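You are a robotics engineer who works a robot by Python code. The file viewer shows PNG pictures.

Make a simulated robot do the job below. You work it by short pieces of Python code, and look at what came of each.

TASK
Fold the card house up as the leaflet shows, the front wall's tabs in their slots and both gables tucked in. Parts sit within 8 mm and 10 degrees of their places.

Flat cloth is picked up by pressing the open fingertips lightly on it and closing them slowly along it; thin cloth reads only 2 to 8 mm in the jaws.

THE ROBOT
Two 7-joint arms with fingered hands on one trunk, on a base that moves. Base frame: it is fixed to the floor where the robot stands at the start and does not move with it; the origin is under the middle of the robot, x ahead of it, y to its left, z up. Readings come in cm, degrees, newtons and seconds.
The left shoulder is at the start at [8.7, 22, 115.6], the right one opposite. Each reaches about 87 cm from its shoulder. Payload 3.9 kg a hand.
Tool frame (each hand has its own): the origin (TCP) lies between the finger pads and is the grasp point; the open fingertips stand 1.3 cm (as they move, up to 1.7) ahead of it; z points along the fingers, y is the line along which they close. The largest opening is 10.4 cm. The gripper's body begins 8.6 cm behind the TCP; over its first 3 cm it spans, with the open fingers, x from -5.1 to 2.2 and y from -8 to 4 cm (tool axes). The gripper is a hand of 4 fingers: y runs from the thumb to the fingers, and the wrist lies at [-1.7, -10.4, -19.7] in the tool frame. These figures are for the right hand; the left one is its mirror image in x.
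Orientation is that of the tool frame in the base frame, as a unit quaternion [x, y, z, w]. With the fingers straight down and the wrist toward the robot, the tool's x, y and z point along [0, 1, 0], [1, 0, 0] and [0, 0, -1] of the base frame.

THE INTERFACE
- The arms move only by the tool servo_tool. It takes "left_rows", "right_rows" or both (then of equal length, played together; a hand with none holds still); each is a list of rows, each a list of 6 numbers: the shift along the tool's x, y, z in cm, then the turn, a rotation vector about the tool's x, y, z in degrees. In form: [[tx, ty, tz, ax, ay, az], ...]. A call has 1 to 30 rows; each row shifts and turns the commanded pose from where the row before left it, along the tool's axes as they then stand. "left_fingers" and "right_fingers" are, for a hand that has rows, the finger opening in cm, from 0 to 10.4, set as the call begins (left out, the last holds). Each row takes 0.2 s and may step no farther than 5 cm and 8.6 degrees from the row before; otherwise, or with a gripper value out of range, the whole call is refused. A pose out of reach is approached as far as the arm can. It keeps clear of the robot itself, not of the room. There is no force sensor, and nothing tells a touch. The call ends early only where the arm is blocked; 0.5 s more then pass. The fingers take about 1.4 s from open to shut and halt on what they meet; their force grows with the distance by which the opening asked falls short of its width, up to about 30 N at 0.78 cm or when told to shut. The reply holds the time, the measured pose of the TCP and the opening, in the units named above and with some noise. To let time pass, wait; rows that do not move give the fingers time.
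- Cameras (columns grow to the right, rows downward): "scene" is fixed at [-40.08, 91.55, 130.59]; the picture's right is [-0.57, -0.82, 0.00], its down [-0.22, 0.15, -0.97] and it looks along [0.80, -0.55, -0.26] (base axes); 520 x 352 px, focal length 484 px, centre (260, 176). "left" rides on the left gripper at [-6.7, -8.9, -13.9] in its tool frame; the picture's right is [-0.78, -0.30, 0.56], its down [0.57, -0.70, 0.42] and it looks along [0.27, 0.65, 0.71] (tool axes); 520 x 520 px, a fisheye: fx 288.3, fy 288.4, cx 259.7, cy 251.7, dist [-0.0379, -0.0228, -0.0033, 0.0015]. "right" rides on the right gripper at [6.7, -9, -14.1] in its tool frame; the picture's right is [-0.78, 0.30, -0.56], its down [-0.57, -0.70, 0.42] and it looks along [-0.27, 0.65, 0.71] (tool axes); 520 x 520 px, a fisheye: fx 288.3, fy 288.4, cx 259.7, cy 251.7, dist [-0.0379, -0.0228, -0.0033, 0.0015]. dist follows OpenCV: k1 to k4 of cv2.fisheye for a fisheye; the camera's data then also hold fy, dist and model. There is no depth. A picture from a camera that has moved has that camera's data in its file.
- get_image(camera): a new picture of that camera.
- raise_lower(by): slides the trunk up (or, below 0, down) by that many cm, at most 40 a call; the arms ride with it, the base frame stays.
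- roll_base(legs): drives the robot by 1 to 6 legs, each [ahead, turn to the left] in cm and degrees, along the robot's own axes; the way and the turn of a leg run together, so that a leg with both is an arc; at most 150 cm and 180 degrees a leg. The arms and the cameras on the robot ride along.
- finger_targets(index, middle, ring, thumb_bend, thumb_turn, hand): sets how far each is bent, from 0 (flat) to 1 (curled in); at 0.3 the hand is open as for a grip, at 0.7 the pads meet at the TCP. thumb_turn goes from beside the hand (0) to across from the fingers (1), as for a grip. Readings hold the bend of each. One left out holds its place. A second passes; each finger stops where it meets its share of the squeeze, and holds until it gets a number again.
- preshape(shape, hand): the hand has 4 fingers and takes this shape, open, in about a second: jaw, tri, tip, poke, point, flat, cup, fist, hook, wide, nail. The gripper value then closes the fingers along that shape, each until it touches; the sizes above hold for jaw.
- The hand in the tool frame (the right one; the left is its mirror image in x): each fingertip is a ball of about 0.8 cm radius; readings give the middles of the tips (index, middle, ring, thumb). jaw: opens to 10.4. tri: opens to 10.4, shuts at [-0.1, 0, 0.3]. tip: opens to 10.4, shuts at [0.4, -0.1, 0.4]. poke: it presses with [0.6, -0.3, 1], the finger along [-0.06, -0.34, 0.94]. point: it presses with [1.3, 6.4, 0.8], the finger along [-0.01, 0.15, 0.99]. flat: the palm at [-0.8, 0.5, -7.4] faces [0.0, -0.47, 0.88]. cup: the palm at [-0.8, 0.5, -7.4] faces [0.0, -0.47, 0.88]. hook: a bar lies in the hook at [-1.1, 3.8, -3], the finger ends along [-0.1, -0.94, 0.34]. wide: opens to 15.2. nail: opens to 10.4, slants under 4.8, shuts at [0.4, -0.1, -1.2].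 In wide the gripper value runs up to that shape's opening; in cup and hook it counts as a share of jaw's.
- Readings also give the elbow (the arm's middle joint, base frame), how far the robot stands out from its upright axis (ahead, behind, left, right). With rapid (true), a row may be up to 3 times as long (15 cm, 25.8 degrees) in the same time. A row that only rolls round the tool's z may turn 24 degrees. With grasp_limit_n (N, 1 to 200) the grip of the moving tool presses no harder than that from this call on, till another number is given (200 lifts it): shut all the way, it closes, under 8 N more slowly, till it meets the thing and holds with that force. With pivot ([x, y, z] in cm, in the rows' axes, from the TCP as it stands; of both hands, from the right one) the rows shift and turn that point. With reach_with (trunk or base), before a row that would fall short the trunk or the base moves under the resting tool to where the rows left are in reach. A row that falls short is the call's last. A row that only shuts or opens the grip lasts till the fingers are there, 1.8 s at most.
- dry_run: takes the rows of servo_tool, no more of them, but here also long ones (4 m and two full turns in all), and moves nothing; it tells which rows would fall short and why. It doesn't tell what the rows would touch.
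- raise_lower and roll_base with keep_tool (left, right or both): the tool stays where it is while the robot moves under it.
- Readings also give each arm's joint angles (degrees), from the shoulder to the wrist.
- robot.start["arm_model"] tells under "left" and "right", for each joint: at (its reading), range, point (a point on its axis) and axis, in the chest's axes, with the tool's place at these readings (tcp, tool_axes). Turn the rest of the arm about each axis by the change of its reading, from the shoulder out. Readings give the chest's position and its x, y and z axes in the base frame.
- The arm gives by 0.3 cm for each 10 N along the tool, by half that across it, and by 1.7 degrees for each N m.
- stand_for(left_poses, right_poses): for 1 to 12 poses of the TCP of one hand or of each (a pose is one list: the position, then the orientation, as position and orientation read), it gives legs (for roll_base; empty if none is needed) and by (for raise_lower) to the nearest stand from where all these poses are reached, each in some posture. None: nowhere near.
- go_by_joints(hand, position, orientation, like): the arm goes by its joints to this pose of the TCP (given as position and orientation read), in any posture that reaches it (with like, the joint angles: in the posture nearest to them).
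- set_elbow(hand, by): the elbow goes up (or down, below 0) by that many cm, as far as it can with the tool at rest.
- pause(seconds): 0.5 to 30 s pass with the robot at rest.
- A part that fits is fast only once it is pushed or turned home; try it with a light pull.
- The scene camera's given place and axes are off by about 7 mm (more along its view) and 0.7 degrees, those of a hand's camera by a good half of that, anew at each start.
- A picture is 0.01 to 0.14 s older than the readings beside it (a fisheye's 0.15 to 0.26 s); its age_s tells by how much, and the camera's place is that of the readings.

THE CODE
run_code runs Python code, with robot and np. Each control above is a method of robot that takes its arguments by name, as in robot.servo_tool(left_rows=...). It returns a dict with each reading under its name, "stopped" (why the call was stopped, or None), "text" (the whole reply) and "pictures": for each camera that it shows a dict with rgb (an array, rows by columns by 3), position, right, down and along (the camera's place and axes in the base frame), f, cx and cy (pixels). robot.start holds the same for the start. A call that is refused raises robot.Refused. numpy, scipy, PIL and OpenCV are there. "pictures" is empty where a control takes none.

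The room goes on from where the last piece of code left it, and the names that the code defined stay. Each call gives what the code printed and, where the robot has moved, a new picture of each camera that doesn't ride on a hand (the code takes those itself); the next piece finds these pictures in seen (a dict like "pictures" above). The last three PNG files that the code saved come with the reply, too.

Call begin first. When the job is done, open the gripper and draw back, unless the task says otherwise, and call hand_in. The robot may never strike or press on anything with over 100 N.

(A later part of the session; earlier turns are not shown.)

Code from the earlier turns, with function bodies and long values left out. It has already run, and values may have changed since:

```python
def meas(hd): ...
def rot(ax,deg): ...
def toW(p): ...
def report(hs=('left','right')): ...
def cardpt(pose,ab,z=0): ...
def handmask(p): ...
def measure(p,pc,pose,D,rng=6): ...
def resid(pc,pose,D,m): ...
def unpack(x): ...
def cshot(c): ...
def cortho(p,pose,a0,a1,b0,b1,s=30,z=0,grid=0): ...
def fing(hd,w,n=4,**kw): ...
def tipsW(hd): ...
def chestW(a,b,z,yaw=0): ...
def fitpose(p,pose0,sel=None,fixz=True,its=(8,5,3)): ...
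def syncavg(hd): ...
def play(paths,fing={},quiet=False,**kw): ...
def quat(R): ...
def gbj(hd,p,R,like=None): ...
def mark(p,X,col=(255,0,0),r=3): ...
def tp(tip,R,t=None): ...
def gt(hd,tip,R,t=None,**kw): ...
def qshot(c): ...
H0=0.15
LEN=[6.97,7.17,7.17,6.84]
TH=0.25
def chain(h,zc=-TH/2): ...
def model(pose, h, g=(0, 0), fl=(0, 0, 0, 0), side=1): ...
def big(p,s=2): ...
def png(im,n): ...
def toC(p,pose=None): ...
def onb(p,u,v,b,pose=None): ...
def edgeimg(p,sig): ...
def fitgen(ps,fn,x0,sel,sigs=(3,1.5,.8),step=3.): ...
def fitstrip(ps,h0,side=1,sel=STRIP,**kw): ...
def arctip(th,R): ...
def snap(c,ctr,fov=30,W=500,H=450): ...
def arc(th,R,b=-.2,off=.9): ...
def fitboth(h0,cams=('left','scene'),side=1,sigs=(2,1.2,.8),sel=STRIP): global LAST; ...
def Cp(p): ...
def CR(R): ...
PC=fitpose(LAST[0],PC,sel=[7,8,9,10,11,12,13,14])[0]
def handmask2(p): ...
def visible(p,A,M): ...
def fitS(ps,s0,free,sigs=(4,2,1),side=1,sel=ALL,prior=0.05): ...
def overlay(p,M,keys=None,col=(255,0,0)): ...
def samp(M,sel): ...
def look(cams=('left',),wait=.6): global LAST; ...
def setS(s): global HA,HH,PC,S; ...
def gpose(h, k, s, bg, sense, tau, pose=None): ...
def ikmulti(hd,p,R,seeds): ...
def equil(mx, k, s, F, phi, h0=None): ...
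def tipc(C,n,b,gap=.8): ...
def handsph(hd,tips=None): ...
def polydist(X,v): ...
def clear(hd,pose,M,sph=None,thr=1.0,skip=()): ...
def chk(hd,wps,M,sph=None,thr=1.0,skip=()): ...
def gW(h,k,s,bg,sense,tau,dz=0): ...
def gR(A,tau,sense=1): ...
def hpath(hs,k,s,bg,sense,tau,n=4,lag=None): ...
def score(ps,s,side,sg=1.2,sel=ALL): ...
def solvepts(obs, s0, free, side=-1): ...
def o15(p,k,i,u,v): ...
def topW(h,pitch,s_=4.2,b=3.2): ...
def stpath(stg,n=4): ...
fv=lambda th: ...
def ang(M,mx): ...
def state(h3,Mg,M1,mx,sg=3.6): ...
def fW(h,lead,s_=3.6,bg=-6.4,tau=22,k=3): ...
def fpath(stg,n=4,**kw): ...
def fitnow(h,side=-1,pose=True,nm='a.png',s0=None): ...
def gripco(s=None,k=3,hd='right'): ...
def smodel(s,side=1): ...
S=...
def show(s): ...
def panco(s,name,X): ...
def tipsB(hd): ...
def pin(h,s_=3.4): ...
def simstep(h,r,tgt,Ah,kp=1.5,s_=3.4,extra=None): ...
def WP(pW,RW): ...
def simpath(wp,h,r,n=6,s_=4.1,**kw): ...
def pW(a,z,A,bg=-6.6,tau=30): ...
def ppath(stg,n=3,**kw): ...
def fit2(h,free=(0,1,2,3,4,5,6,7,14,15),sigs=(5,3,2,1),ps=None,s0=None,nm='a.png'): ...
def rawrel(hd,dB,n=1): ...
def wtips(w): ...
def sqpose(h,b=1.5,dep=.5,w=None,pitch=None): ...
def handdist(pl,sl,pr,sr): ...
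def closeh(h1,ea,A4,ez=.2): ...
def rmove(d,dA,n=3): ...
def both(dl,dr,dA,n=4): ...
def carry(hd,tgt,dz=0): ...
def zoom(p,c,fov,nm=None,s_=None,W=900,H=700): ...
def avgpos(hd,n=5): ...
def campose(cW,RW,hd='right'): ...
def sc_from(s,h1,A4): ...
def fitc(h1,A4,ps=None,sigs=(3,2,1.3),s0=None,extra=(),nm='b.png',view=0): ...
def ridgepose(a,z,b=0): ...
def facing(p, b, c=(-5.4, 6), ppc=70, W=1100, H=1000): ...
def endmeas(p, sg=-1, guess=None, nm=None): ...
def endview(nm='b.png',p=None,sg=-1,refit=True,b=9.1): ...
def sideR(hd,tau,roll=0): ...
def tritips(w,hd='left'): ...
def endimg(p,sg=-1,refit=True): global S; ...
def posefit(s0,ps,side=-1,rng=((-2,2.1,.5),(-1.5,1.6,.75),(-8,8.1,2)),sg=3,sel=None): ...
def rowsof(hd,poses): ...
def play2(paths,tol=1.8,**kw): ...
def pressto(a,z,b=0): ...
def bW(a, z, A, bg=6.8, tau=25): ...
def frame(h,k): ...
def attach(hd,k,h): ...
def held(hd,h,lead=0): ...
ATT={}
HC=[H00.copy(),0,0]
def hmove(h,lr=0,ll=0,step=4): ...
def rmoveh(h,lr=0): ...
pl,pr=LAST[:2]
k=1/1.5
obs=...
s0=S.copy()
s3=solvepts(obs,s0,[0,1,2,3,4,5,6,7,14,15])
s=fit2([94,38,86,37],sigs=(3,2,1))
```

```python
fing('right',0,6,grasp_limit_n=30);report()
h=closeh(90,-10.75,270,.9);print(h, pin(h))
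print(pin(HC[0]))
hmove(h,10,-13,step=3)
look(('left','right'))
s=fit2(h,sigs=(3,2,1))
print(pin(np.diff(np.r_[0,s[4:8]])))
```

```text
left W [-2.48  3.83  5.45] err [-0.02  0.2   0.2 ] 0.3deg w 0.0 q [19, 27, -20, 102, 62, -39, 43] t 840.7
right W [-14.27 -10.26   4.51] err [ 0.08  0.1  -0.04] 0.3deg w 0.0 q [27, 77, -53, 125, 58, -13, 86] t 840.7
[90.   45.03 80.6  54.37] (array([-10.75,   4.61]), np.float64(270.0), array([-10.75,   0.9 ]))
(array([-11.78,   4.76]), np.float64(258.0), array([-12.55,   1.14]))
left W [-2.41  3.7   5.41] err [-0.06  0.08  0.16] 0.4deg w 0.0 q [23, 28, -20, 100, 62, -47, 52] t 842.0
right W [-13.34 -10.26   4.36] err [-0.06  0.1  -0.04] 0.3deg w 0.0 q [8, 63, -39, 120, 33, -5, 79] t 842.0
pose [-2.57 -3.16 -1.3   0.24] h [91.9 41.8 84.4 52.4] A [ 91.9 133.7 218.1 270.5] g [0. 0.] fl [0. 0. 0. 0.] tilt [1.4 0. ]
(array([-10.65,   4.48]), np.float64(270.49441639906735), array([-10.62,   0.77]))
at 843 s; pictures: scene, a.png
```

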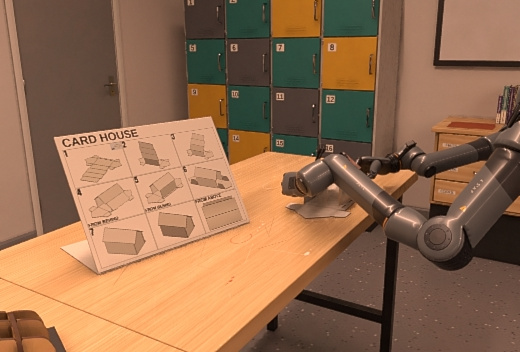

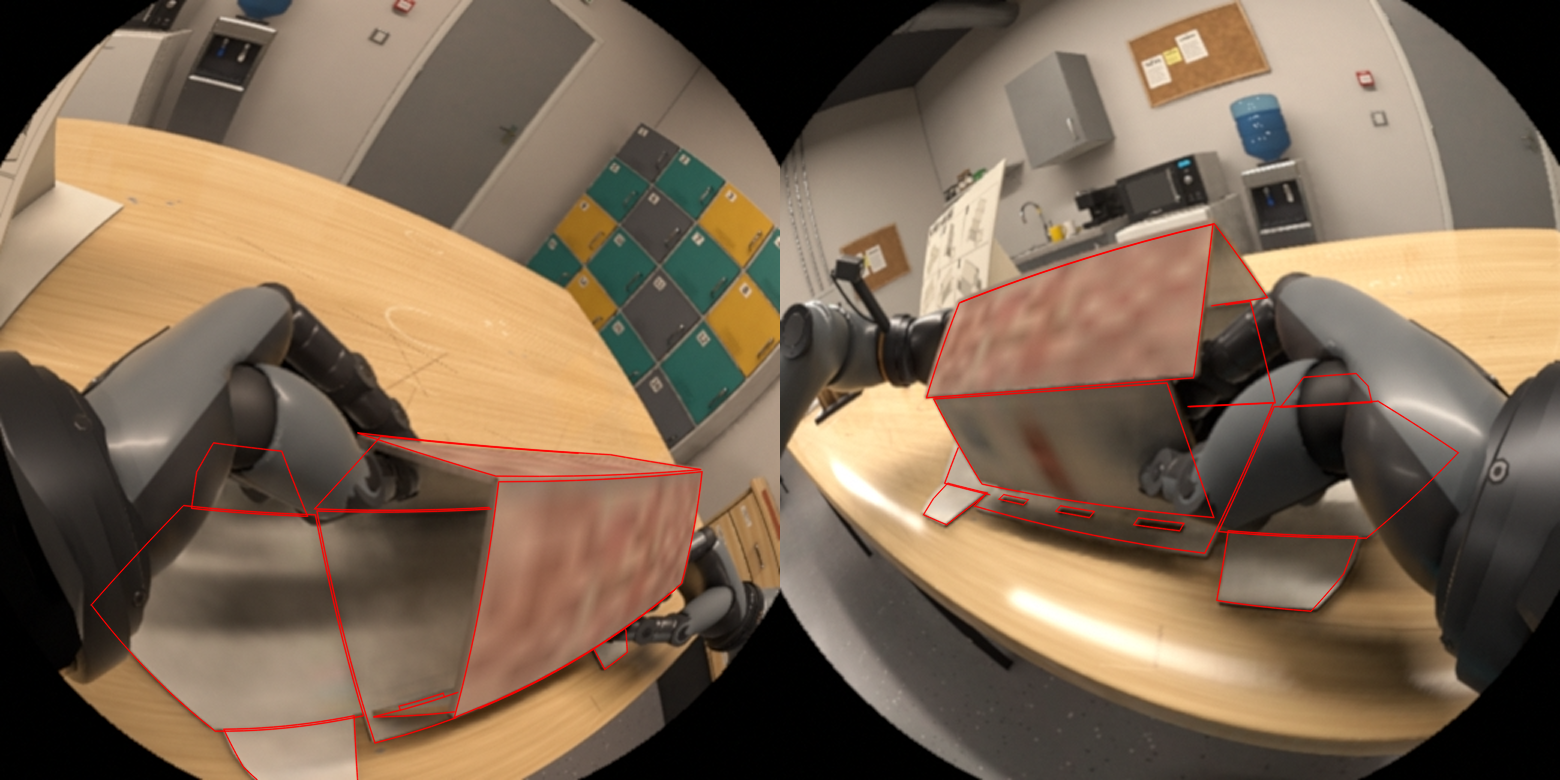

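```python
def tipsC(hd,s):
    T=np.array(tipsW(hd));Rz=rot('z',s[2]);return (T-[s[0],s[1],0])@Rz
print(H0,TH,LEN)
try: print(tipsW('left'),tipsW('right'))
except Exception as e: print(e)
for fr in [(0,1,2,3,4,5,6,7),(0,1,2,4,5,6,7),(0,1,2,3,4,5,6,7,14,15)]:
    s0=s.copy()
    if 14 not in fr: s0[14:]=0
    if 3 not in fr: s0[3]=.28
    ss=fitS(LAST,s0,list(fr),sigs=(2,1),side=-1);show(ss)
    P,A=chain(np.diff(np.r_[0,ss[4:8]]),.17);print(P.round(2).tolist())
    print(tipsC('left',ss).round(2).tolist(),tipsC('right',ss).round(2).tolist())
for i in (0,1):
    s0=s.copy();s0[14:]=0
    ss=fitS([LAST[i]],s0,[0,1,2,4,5,6,7],sigs=(2,1),side=-1);show(ss)
print(chain([90,50,80,50],.17)[0].round(2))
```

```text
0.15 0.25 [6.97, 7.17, 7.17, 6.84]
[[-2.07  3.15  5.87]
 [-1.93  3.78  4.19]
 [-2.77 10.76  5.54]
 [-3.35  3.45  5.3 ]] [[-12.8   -9.5    4.91]
 [-12.81 -10.48   3.27]
 [-13.9  -17.23   4.89]
 [-14.14 -10.13   4.13]]
pose [-2.56 -3.16 -1.31  0.55] h [88.6 47.2 81.6 52. ] A [ 88.6 135.8 217.3 269.3] g [0. 0.] fl [0. 0. 0. 0.] tilt [0. 0.]
[[0.15, 0.17], [0.32, 7.14], [-4.82, 12.14], [-10.52, 7.79], [-10.6, 0.95]]
[[0.34, 6.31, 5.87], [0.47, 6.95, 4.19], [-0.53, 13.91, 5.54], [-0.94, 6.58, 5.3]] [[-10.09, -6.58, 4.91], [-10.08, -7.55, 3.27], [-11.01, -14.33, 4.89], [-11.42, -7.24, 4.13]]
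pose [-2.49 -3.14 -1.04  0.28] h [91.2 41.2 84.9 51.6] A [ 91.2 132.4 217.4 268.9] g [0. 0.] fl [0. 0. 0. 0.] tilt [0. 0.]
[[0.15, 0.17], [0.0, 7.14], [-4.83, 12.43], [-10.53, 8.08], [-10.66, 1.24]]
[[0.3, 6.29, 5.87], [0.43, 6.93, 4.19], [-0.53, 13.89, 5.54], [-0.98, 6.57, 5.3]] [[-10.2, -6.55, 4.91], [-10.18, -7.53, 3.27], [-11.15, -14.3, 4.89], [-11.52, -7.21, 4.13]]
pose [-2.54 -3.15 -1.28  0.23] h [92.5 41.  84.9 52.1] A [ 92.5 133.5 218.4 270.5] g [0. 0.] fl [0. 0. 0. 0.] tilt [1.5 0.1]
[[0.15, 0.17], [-0.16, 7.13], [-5.09, 12.33], [-10.71, 7.88], [-10.65, 1.04]]
[[0.33, 6.3, 5.87], [0.46, 6.94, 4.19], [-0.53, 13.9, 5.54], [-0.95, 6.57, 5.3]] [[-10.11, -6.59, 4.91], [-10.1, -7.56, 3.27], [-11.04, -14.33, 4.89], [-11.44, -7.24, 4.13]]
pose [-2.58 -3.2  -1.16  0.24] h [90.4 42.2 85.4 53.7] A [ 90.4 132.5 217.9 271.6] g [0. 0.] fl [0. 0. 0. 0.] tilt [0. 0.]
pose [-2.45 -3.13 -1.13  0.24] h [90.3 42.2 82.6 52.9] A [ 90.3 132.5 215.2 268.1] g [0. 0.] fl [0. 0. 0. 0.] tilt [0. 0.]
[[  0.15   0.17]
 [  0.15   7.14]
 [ -5.34  11.75]
 [-10.84   7.14]
 [-10.84   0.3 ]]
at 843 s; pictures: none, as the robot has not moved
```

```python
s0=s.copy();s0[14:]=0;s0[3]=.28
sR=fitS([LAST[1]],s0,[0,1,2,4,5,6,7],sigs=(2,1),side=-1);show(sR)
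sL=fitS([LAST[0]],s0,[0,1,2,4,5,6,7],sigs=(2,1),side=-1);show(sL)
print(toW(LAST[0]['position']),toW(LAST[1]['position']))
a=zoom(LAST[0],[-3,8.6,4],45,s_=sL,W=950,H=800);b=zoom(LAST[1],[-3,-8.6,5],45,s_=sR,W=950,H=800)
png(np.hstack([a,b]),'a.png')
a=zoom(LAST[0],[-3,8.6,4],45,W=950,H=800);b=zoom(LAST[1],[-3,-8.6,5],45,W=950,H=800)
png(np.hstack([a,b]),'b.png')
```

```text
pose [-2.48 -3.13 -1.11  0.28] h [89.9 43.1 82.3 53. ] A [ 89.9 132.9 215.3 268.2] g [0. 0.] fl [0. 0. 0. 0.] tilt [0. 0.]
pose [-2.56 -3.19 -1.07  0.28] h [90.6 42.3 85.4 53.5] A [ 90.6 132.8 218.2 271.7] g [0. 0.] fl [0. 0. 0. 0.] tilt [0. 0.]
[-10.52  14.39  18.61] [-25.23 -19.13  14.51]
at 843 s; pictures: a.png, b.png
```

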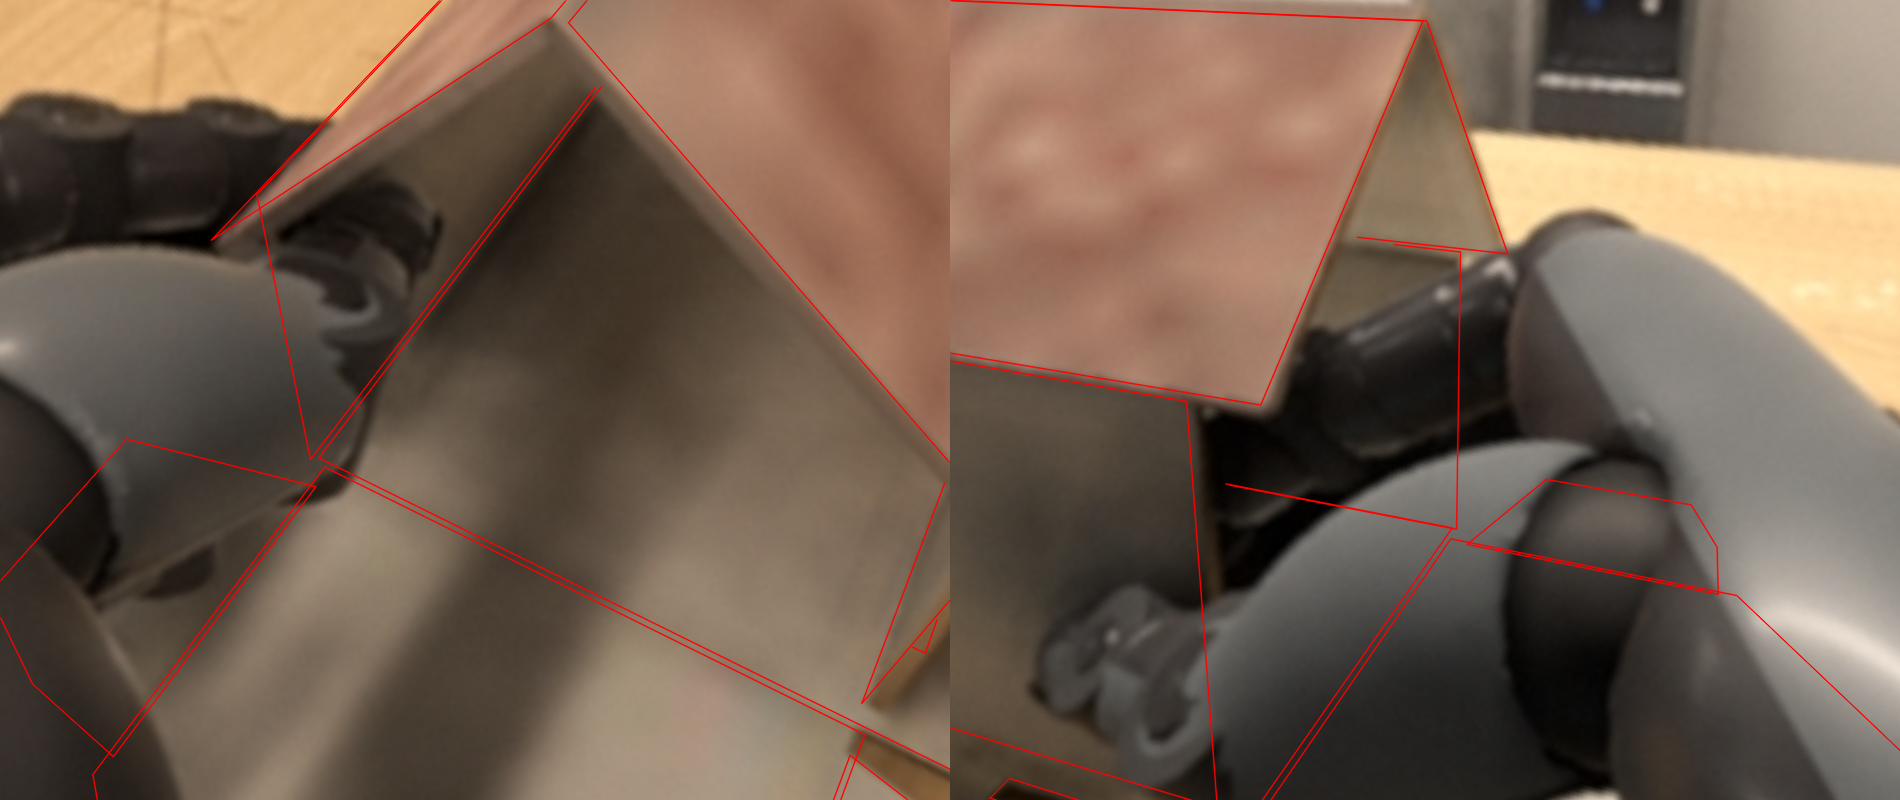

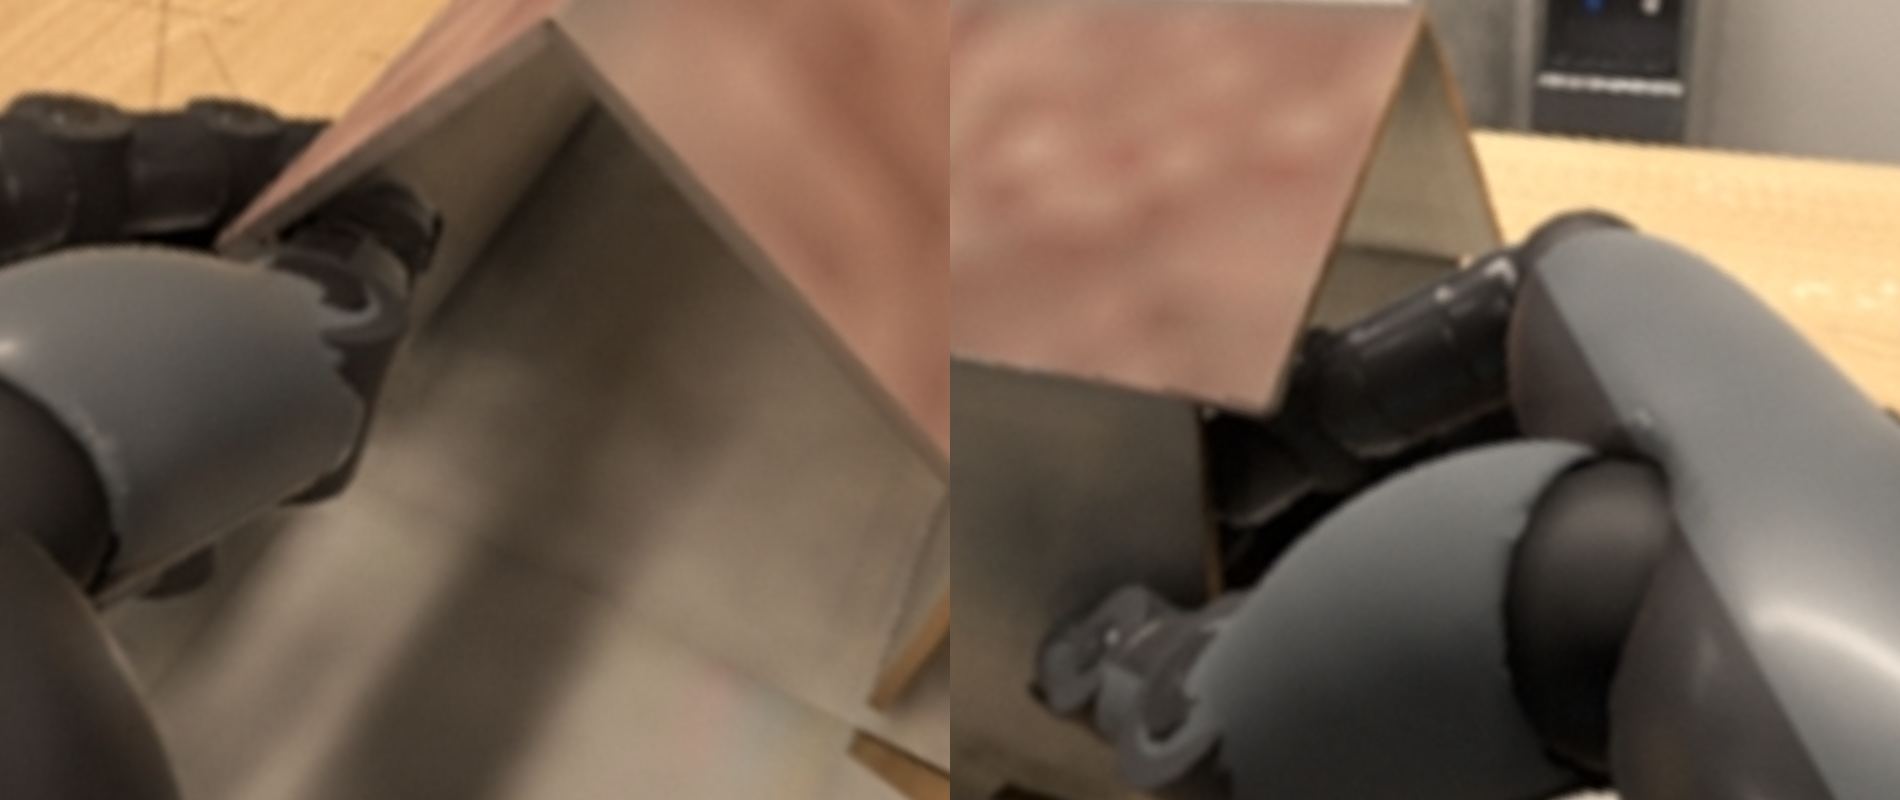

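```python
h=closeh(89.5,-10.8,270,.45);print(h)
hmove(h,11,-15,step=2)
look(('left','right'))
s0=s.copy();s0[14:]=0;s0[3]=.28;s0[4:8]=np.cumsum(h)
def both(s0):
    out=[]
    for i in (0,1):
        ss=fitS([LAST[i]],s0,[0,1,2,4,5,6,7],sigs=(3,2,1),side=-1);show(ss);out.append(ss)
        P,A=chain(np.diff(np.r_[0,ss[4:8]]),.17);print('   ',P.round(2).tolist())
    png(np.hstack([overlay(big(p,1.8),smodel(ss,-1)) for p,ss in zip(LAST,out)]),'a.png')
    return out
sL,sR=both(s0)
print(tipsC('left',sL).round(2).tolist(),tipsC('right',sR).round(2).tolist())
png(np.hstack([zoom(LAST[0],[-10.8,6,1],25,W=950,H=700),zoom(LAST[1],[-10.8,0,.5],50,W=950,H=700)]),'b.png')
```

```text
[89.5  48.43 79.57 52.5 ]
left W [-2.4  3.7  5.4] err [-0.1   0.07  0.16] 0.4deg w 0.0 q [24, 28, -20, 100, 62, -49, 54] t 843.4
right W [-13.39 -10.28   3.87] err [-0.05  0.08 -0.08] 0.3deg w 0.0 q [8, 62, -39, 120, 32, -4, 78] t 843.4
pose [-2.82 -3.19 -1.3   0.28] h [90.3 45.1 84.2 54.1] A [ 90.3 135.4 219.6 273.6] g [0. 0.] fl [0. 0. 0. 0.] tilt [0. 0.]
    [[0.15, 0.17], [0.11, 7.14], [-5.0, 12.17], [-10.52, 7.61], [-10.09, 0.78]]
pose [-2.55 -2.77 -1.73  0.28] h [79.6 63.8 73.1 50.7] A [ 79.6 143.5 216.5 267.2] g [0. 0.] fl [0. 0. 0. 0.] tilt [0. 0.]
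    [[0.15, 0.17], [1.4, 7.03], [-4.36, 11.29], [-10.12, 7.02], [-10.45, 0.19]]
[[0.66, 6.36, 5.84], [0.71, 7.0, 4.15], [-0.26, 13.96, 5.54], [-0.65, 6.63, 5.32]] [[-10.09, -7.05, 4.4], [-10.04, -8.02, 2.76], [-10.98, -14.8, 4.36], [-11.4, -7.72, 3.59]]
at 844 s; pictures: scene, a.png, b.png
```

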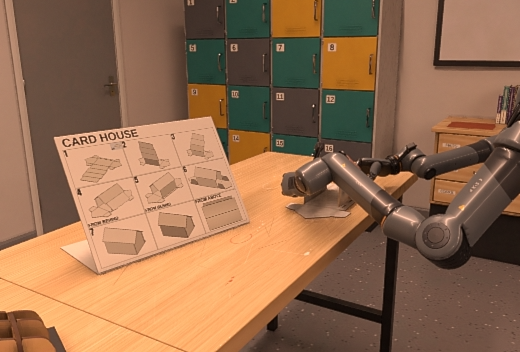

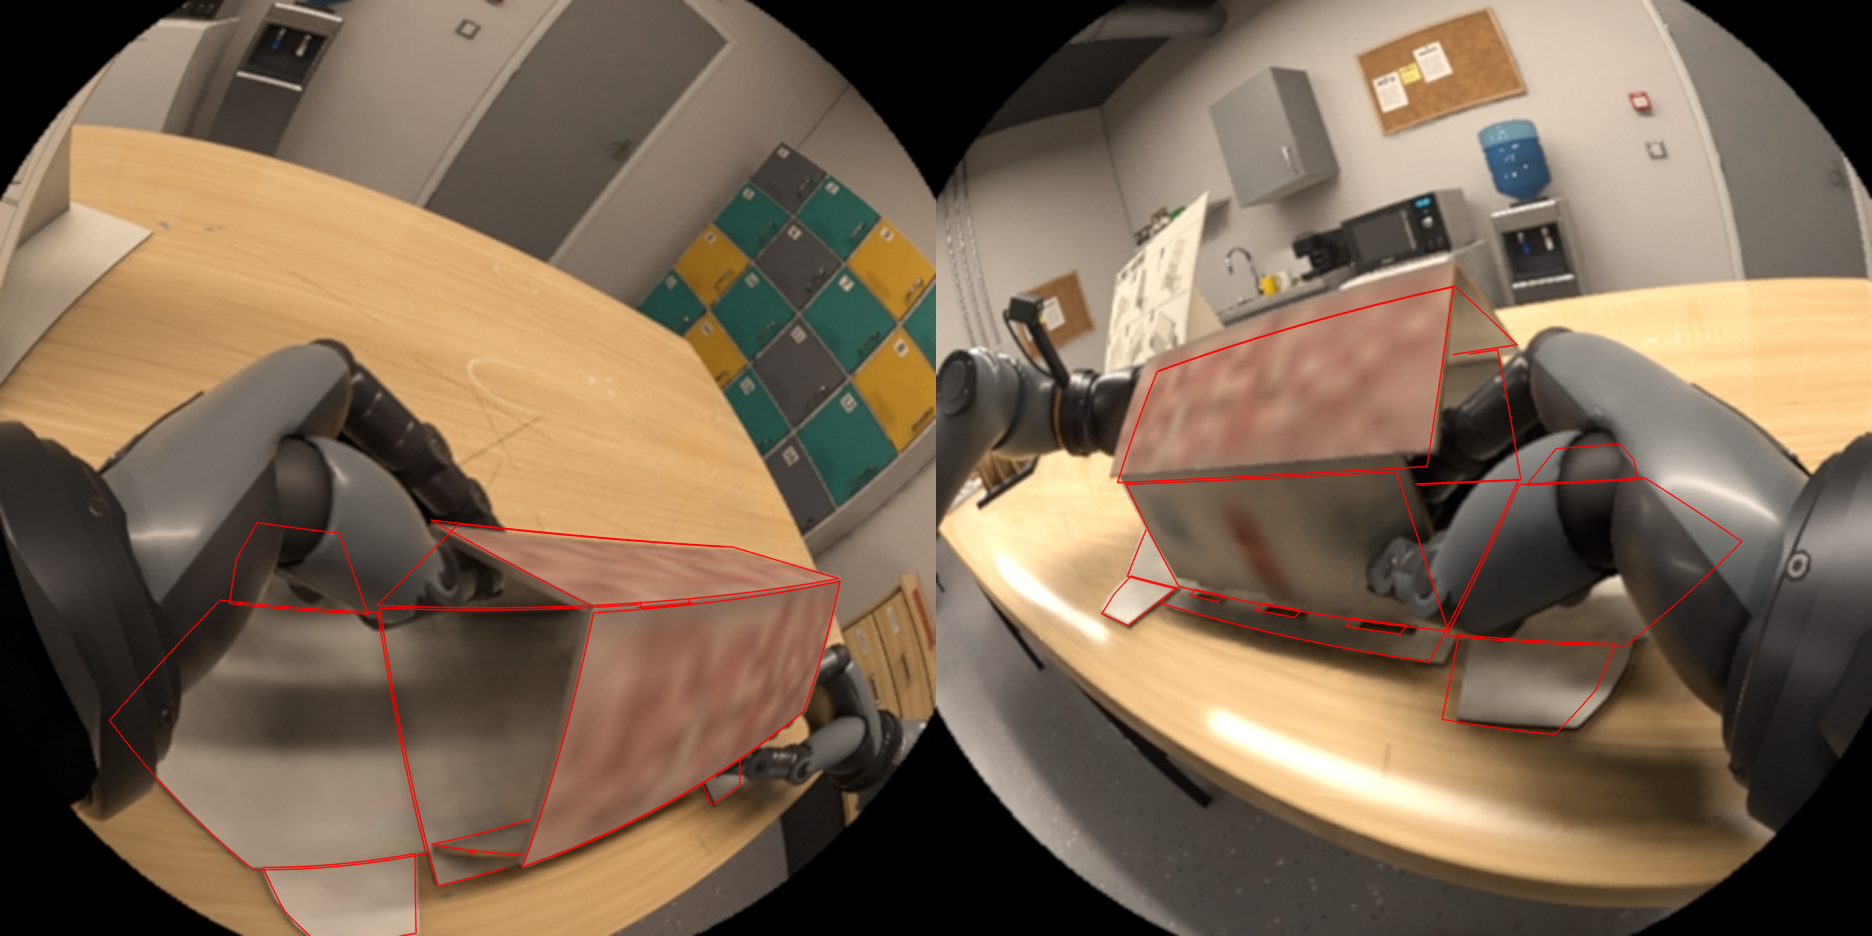

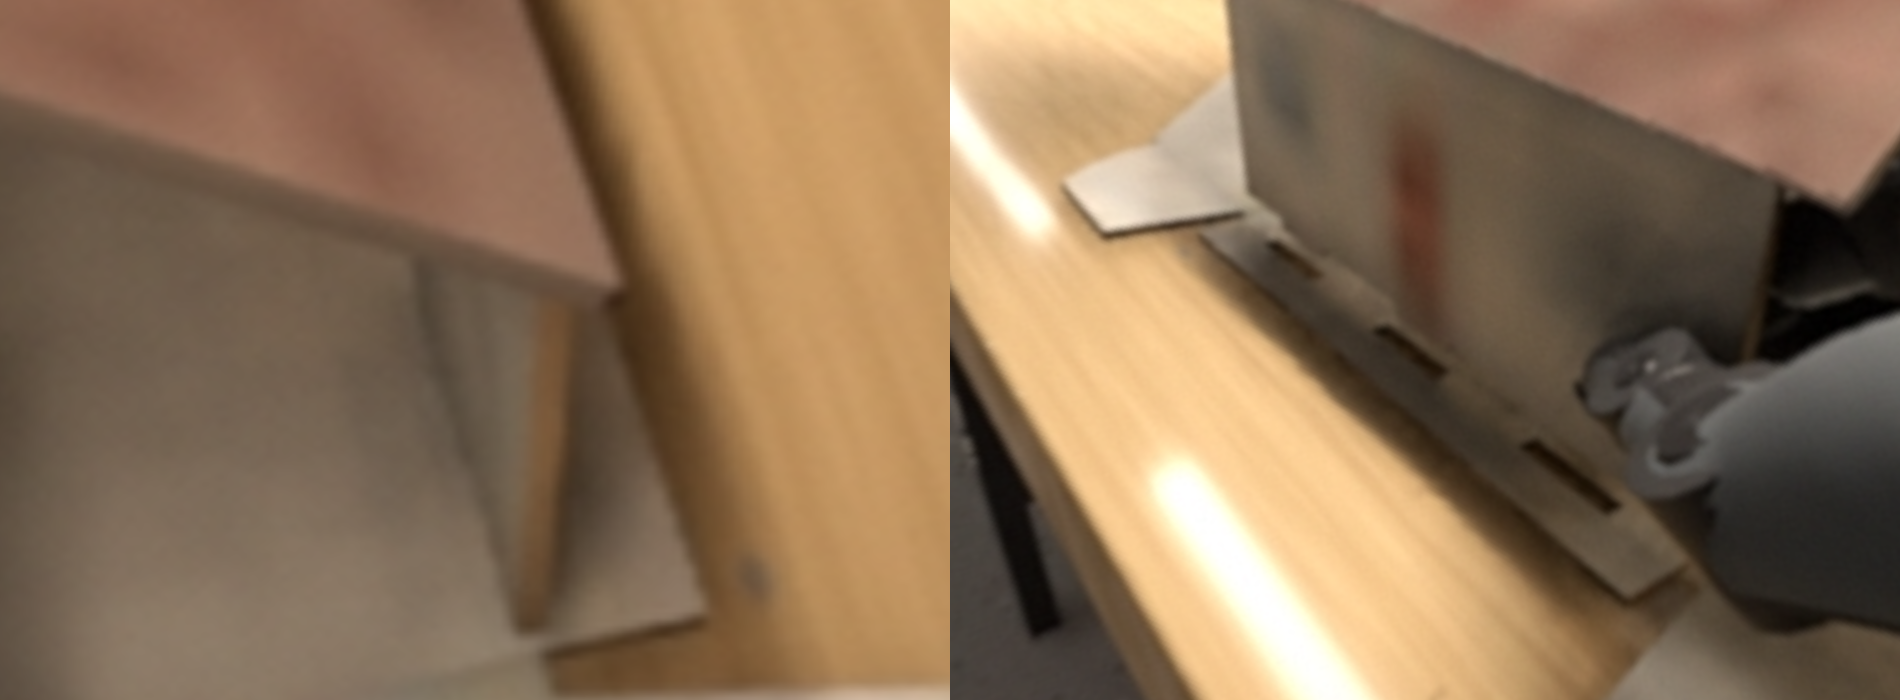

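```python
s0=s.copy();s0[:4]=[-2.7,-3.17,-1.2,.28];s0[14]=1.5;s0[4:8]=np.cumsum([91.5,44,84,53])
def both(s0,fr=(0,1,2,4,5,6,7,14)):
    out=[]
    for ps in ([LAST[0]],[LAST[1]],LAST):
        ss=fitS(ps,s0,list(fr),sigs=(3,2,1),side=-1);show(ss);out.append(ss)
        P,A=chain(np.diff(np.r_[0,ss[4:8]]),.17);print('   ',P.round(2).tolist())
    png(np.hstack([overlay(big(p,1.8),smodel(ss,-1)) for p,ss in zip(LAST,out)]),'a.png')
    return out
sL,sR,s=both(s0)
```

```text
pose [-2.75 -3.14 -1.36  0.28] h [92.7 43.6 84.5 54.4] A [ 92.7 136.3 220.8 275.2] g [0. 0.] fl [0. 0. 0. 0.] tilt [1.5 0. ]
    [[0.15, 0.17], [-0.17, 7.13], [-5.35, 12.09], [-10.78, 7.41], [-10.17, 0.59]]
pose [-2.88 -3.36 -1.52  0.28] h [92.3 43.8 86.7 47. ] A [ 92.3 136.1 222.8 269.8] g [0. 0.] fl [0. 0. 0. 0.] tilt [1.9 0. ]
    [[0.15, 0.17], [-0.13, 7.13], [-5.29, 12.11], [-10.55, 7.23], [-10.58, 0.39]]
pose [-2.81 -3.21 -1.49  0.28] h [91.7 46.2 86.8 47.2] A [ 91.7 137.8 224.6 271.8] g [0. 0.] fl [0. 0. 0. 0.] tilt [1.4 0. ]
    [[0.15, 0.17], [-0.05, 7.14], [-5.36, 11.95], [-10.47, 6.92], [-10.26, 0.08]]
at 844 s; pictures: a.png
```

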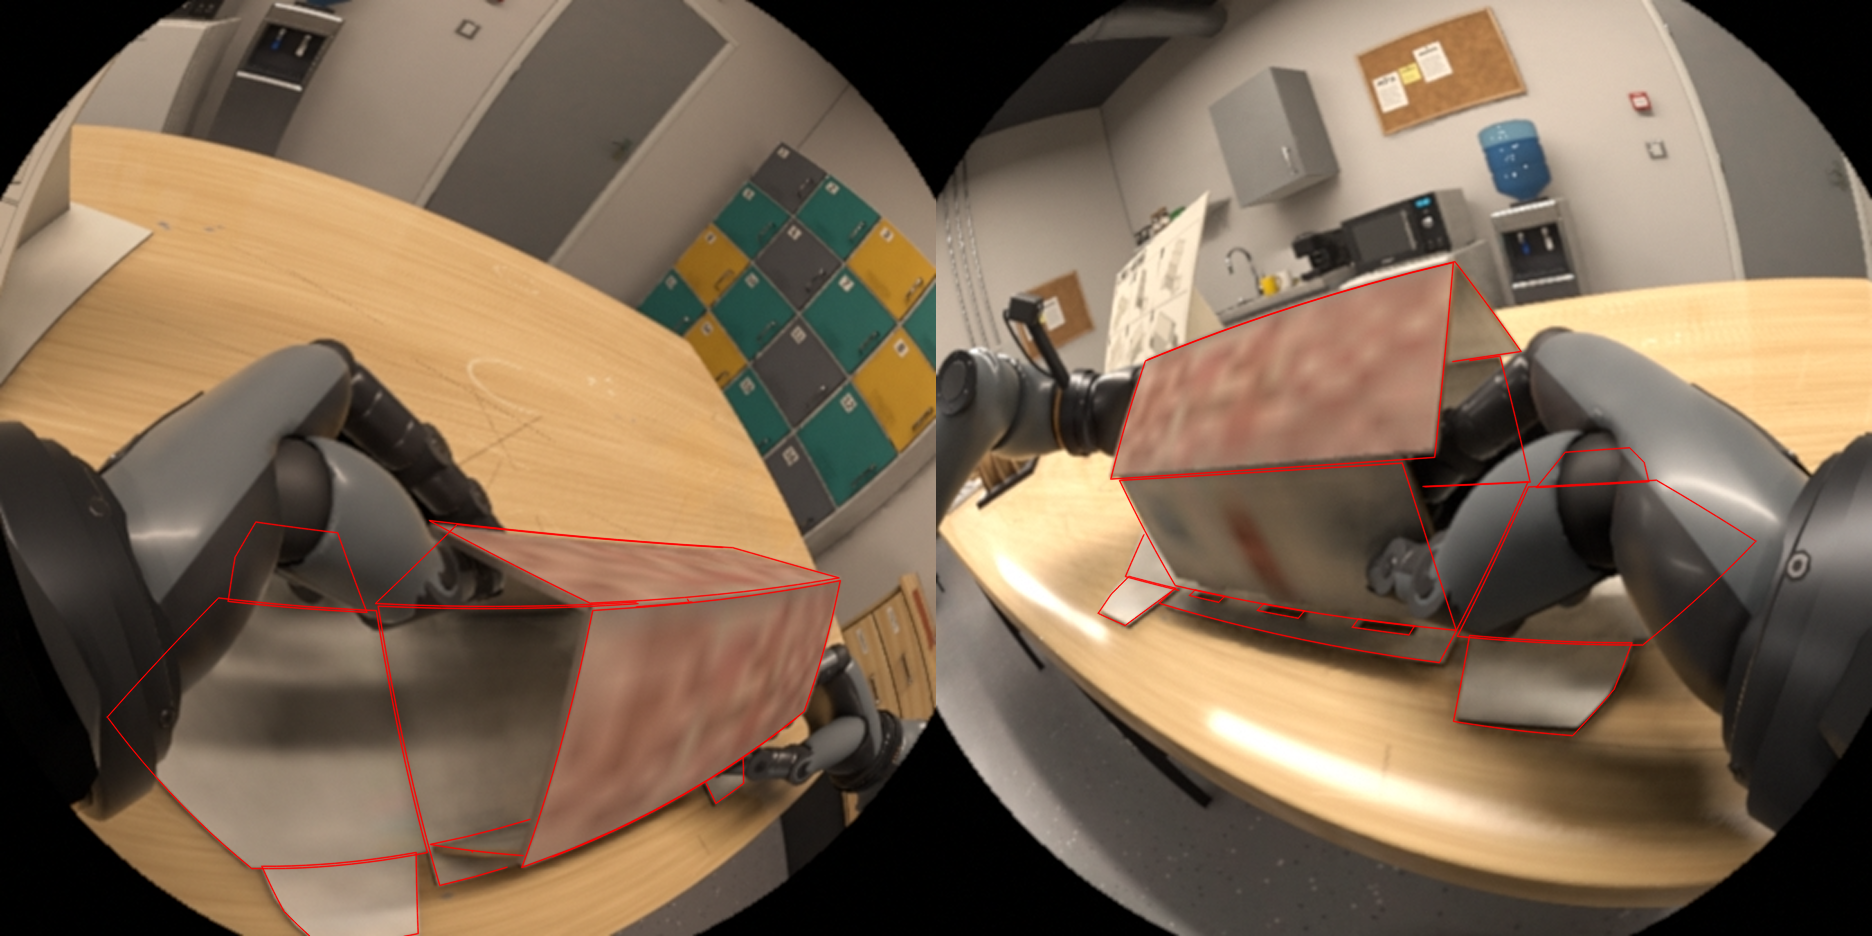

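```python
rmove([-.35,0,0],0);report()
look(('left','right'))
s0=s.copy();s0[4:8]=np.cumsum([92,46,83,49])
sL,sR,s=both(s0)
png(np.hstack([zoom(LAST[0],[-10.8,6,1],25,W=950,H=700),zoom(LAST[1],[-10.8,0,.5],50,W=950,H=700)]),'b.png')
```

```text
right W [-13.74 -10.3    3.84] err [-0.05  0.06 -0.11] 0.5deg w 0.0 q [7, 62, -39, 120, 32, -4, 78] t 844.5
left W [-2.41  3.69  5.4 ] err [-0.1   0.06  0.16] 0.3deg w 0.0 q [24, 28, -20, 100, 62, -49, 54] t 844.5
right W [-13.74 -10.3    3.84] err [-0.05  0.06 -0.11] 0.5deg w 0.0 q [7, 62, -39, 120, 32, -4, 78] t 844.5
pose [-2.8  -3.17 -1.48  0.28] h [92.4 45.8 81.4 55.1] A [ 92.4 138.2 219.6 274.7] g [0. 0.] fl [0. 0. 0. 0.] tilt [1.4 0. ]
    [[0.15, 0.17], [-0.14, 7.13], [-5.48, 11.91], [-11.01, 7.34], [-10.45, 0.53]]
pose [-2.79 -3.27 -1.09  0.28] h [88.1 51.1 77.9 53.6] A [ 88.1 139.1 217.  270.6] g [0. 0.] fl [0. 0. 0. 0.] tilt [1.4 0. ]
    [[0.15, 0.17], [0.38, 7.14], [-5.04, 11.83], [-10.77, 7.51], [-10.7, 0.67]]
pose [-2.78 -3.2  -1.14  0.28] h [91.6 46.9 81.4 53.4] A [ 91.6 138.5 219.9 273.4] g [0. 0.] fl [0. 0. 0. 0.] tilt [1.2 0. ]
    [[0.15, 0.17], [-0.05, 7.14], [-5.42, 11.88], [-10.92, 7.28], [-10.52, 0.45]]
at 845 s; pictures: scene, a.png, b.png
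```

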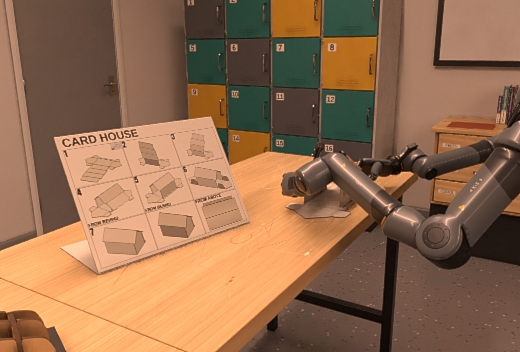

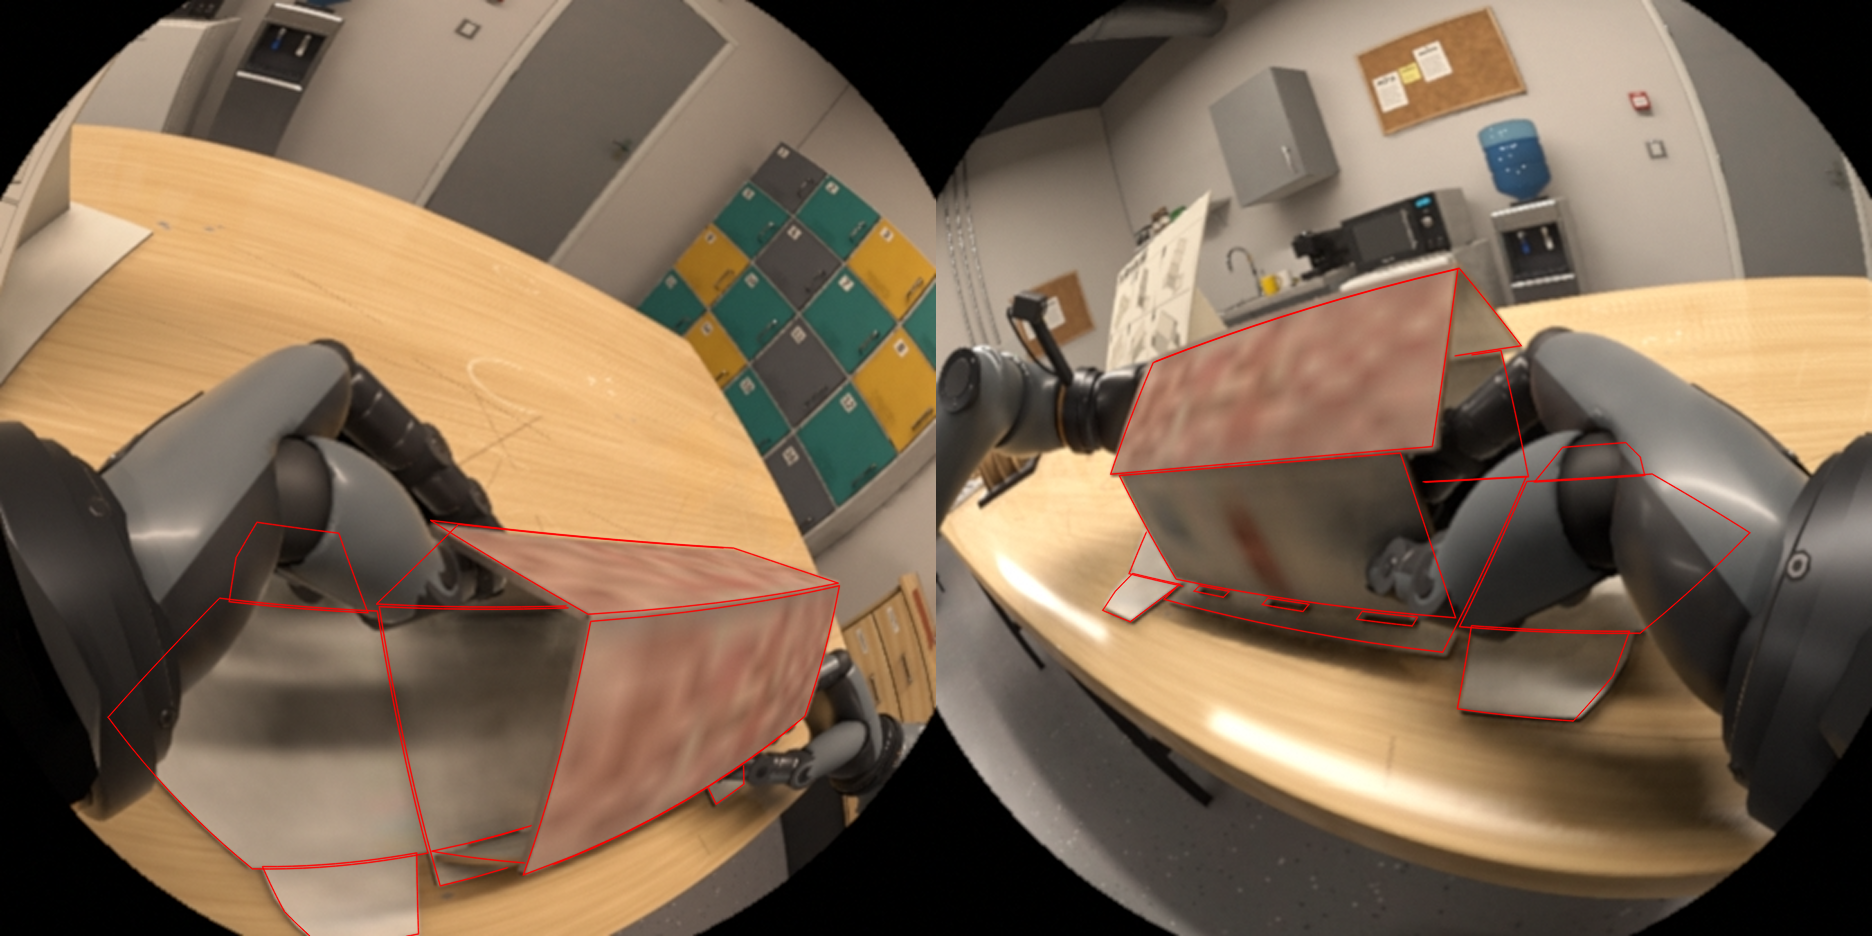

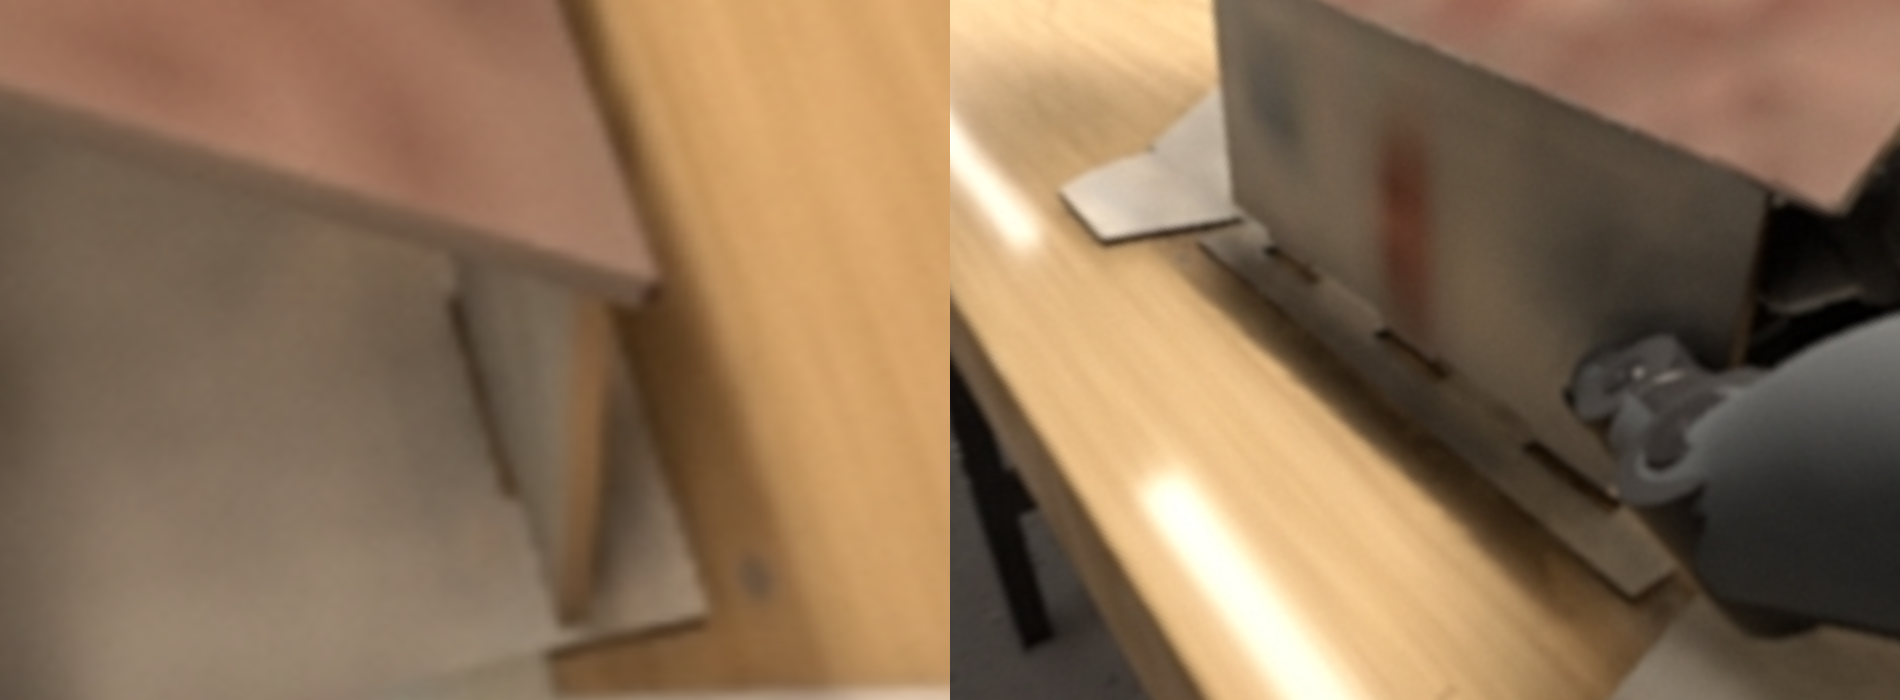

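```python
rmove([-.07,0,-.2],0);report(['right'])
for i in range(2):
    rmove([0,0,-.2],0);report(['right'])
look(('left','right'))
s0=s.copy();s0[4:8]=np.cumsum([91,49,81,50]);s0[14]=.7
sL,sR,s=both(s0)
png(np.hstack([zoom(LAST[0],[-10.8,6,1],25,W=950,H=700),zoom(LAST[1],[-10.8,0,.5],50,W=950,H=700)]),'b.png')
```

```text
right W [-13.81 -10.25   3.77] err [-0.05  0.11  0.02] 0.3deg w 0.0 q [6, 62, -39, 120, 32, -4, 78] t 845.5
right W [-13.81 -10.25   3.77] err [-0.05  0.11  0.02] 0.3deg w 0.0 q [6, 62, -39, 120, 32, -4, 78] t 845.5
right W [-13.86 -10.3    3.55] err [-0.1   0.06  0.  ] 0.3deg w 0.0 q [6, 62, -39, 120, 31, -4, 77] t 846.0
right W [-13.86 -10.3    3.55] err [-0.1   0.06  0.  ] 0.3deg w 0.0 q [6, 62, -39, 120, 31, -4, 77] t 846.0
right W [-13.62 -10.38   3.37] err [ 0.14 -0.02  0.02] 0.3deg w 0.0 q [6, 61, -39, 120, 31, -4, 77] t 846.7
right W [-13.62 -10.38   3.37] err [ 0.14 -0.02  0.02] 0.3deg w 0.0 q [6, 61, -39, 120, 31, -4, 77] t 846.7
pose [-2.86 -3.19 -1.45  0.28] h [92.2 48.4 81.4 52.2] A [ 92.2 140.5 221.9 274.1] g [0. 0.] fl [0. 0. 0. 0.] tilt [1.2 0. ]
    [[0.15, 0.17], [-0.11, 7.14], [-5.65, 11.69], [-10.98, 6.9], [-10.49, 0.08]]
pose [-2.79 -3.26 -1.28  0.28] h [91.5 48.9 80.6 49.9] A [ 91.5 140.4 221.  271. ] g [0. 0.] fl [0. 0. 0. 0.] tilt [1.9 0. ]
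    [[0.15, 0.17], [-0.04, 7.14], [-5.56, 11.71], [-10.97, 7.0], [-10.85, 0.16]]
pose [-2.78 -3.19 -1.23  0.28] h [92.1 49.4 80.2 52.5] A [ 92.1 141.5 221.7 274.2] g [0. 0.] fl [0. 0. 0. 0.] tilt [1.5 0. ]
    [[0.15, 0.17], [-0.11, 7.14], [-5.72, 11.6], [-11.07, 6.82], [-10.57, 0.0]]
at 847 s; pictures: scene, a.png, b.png
```

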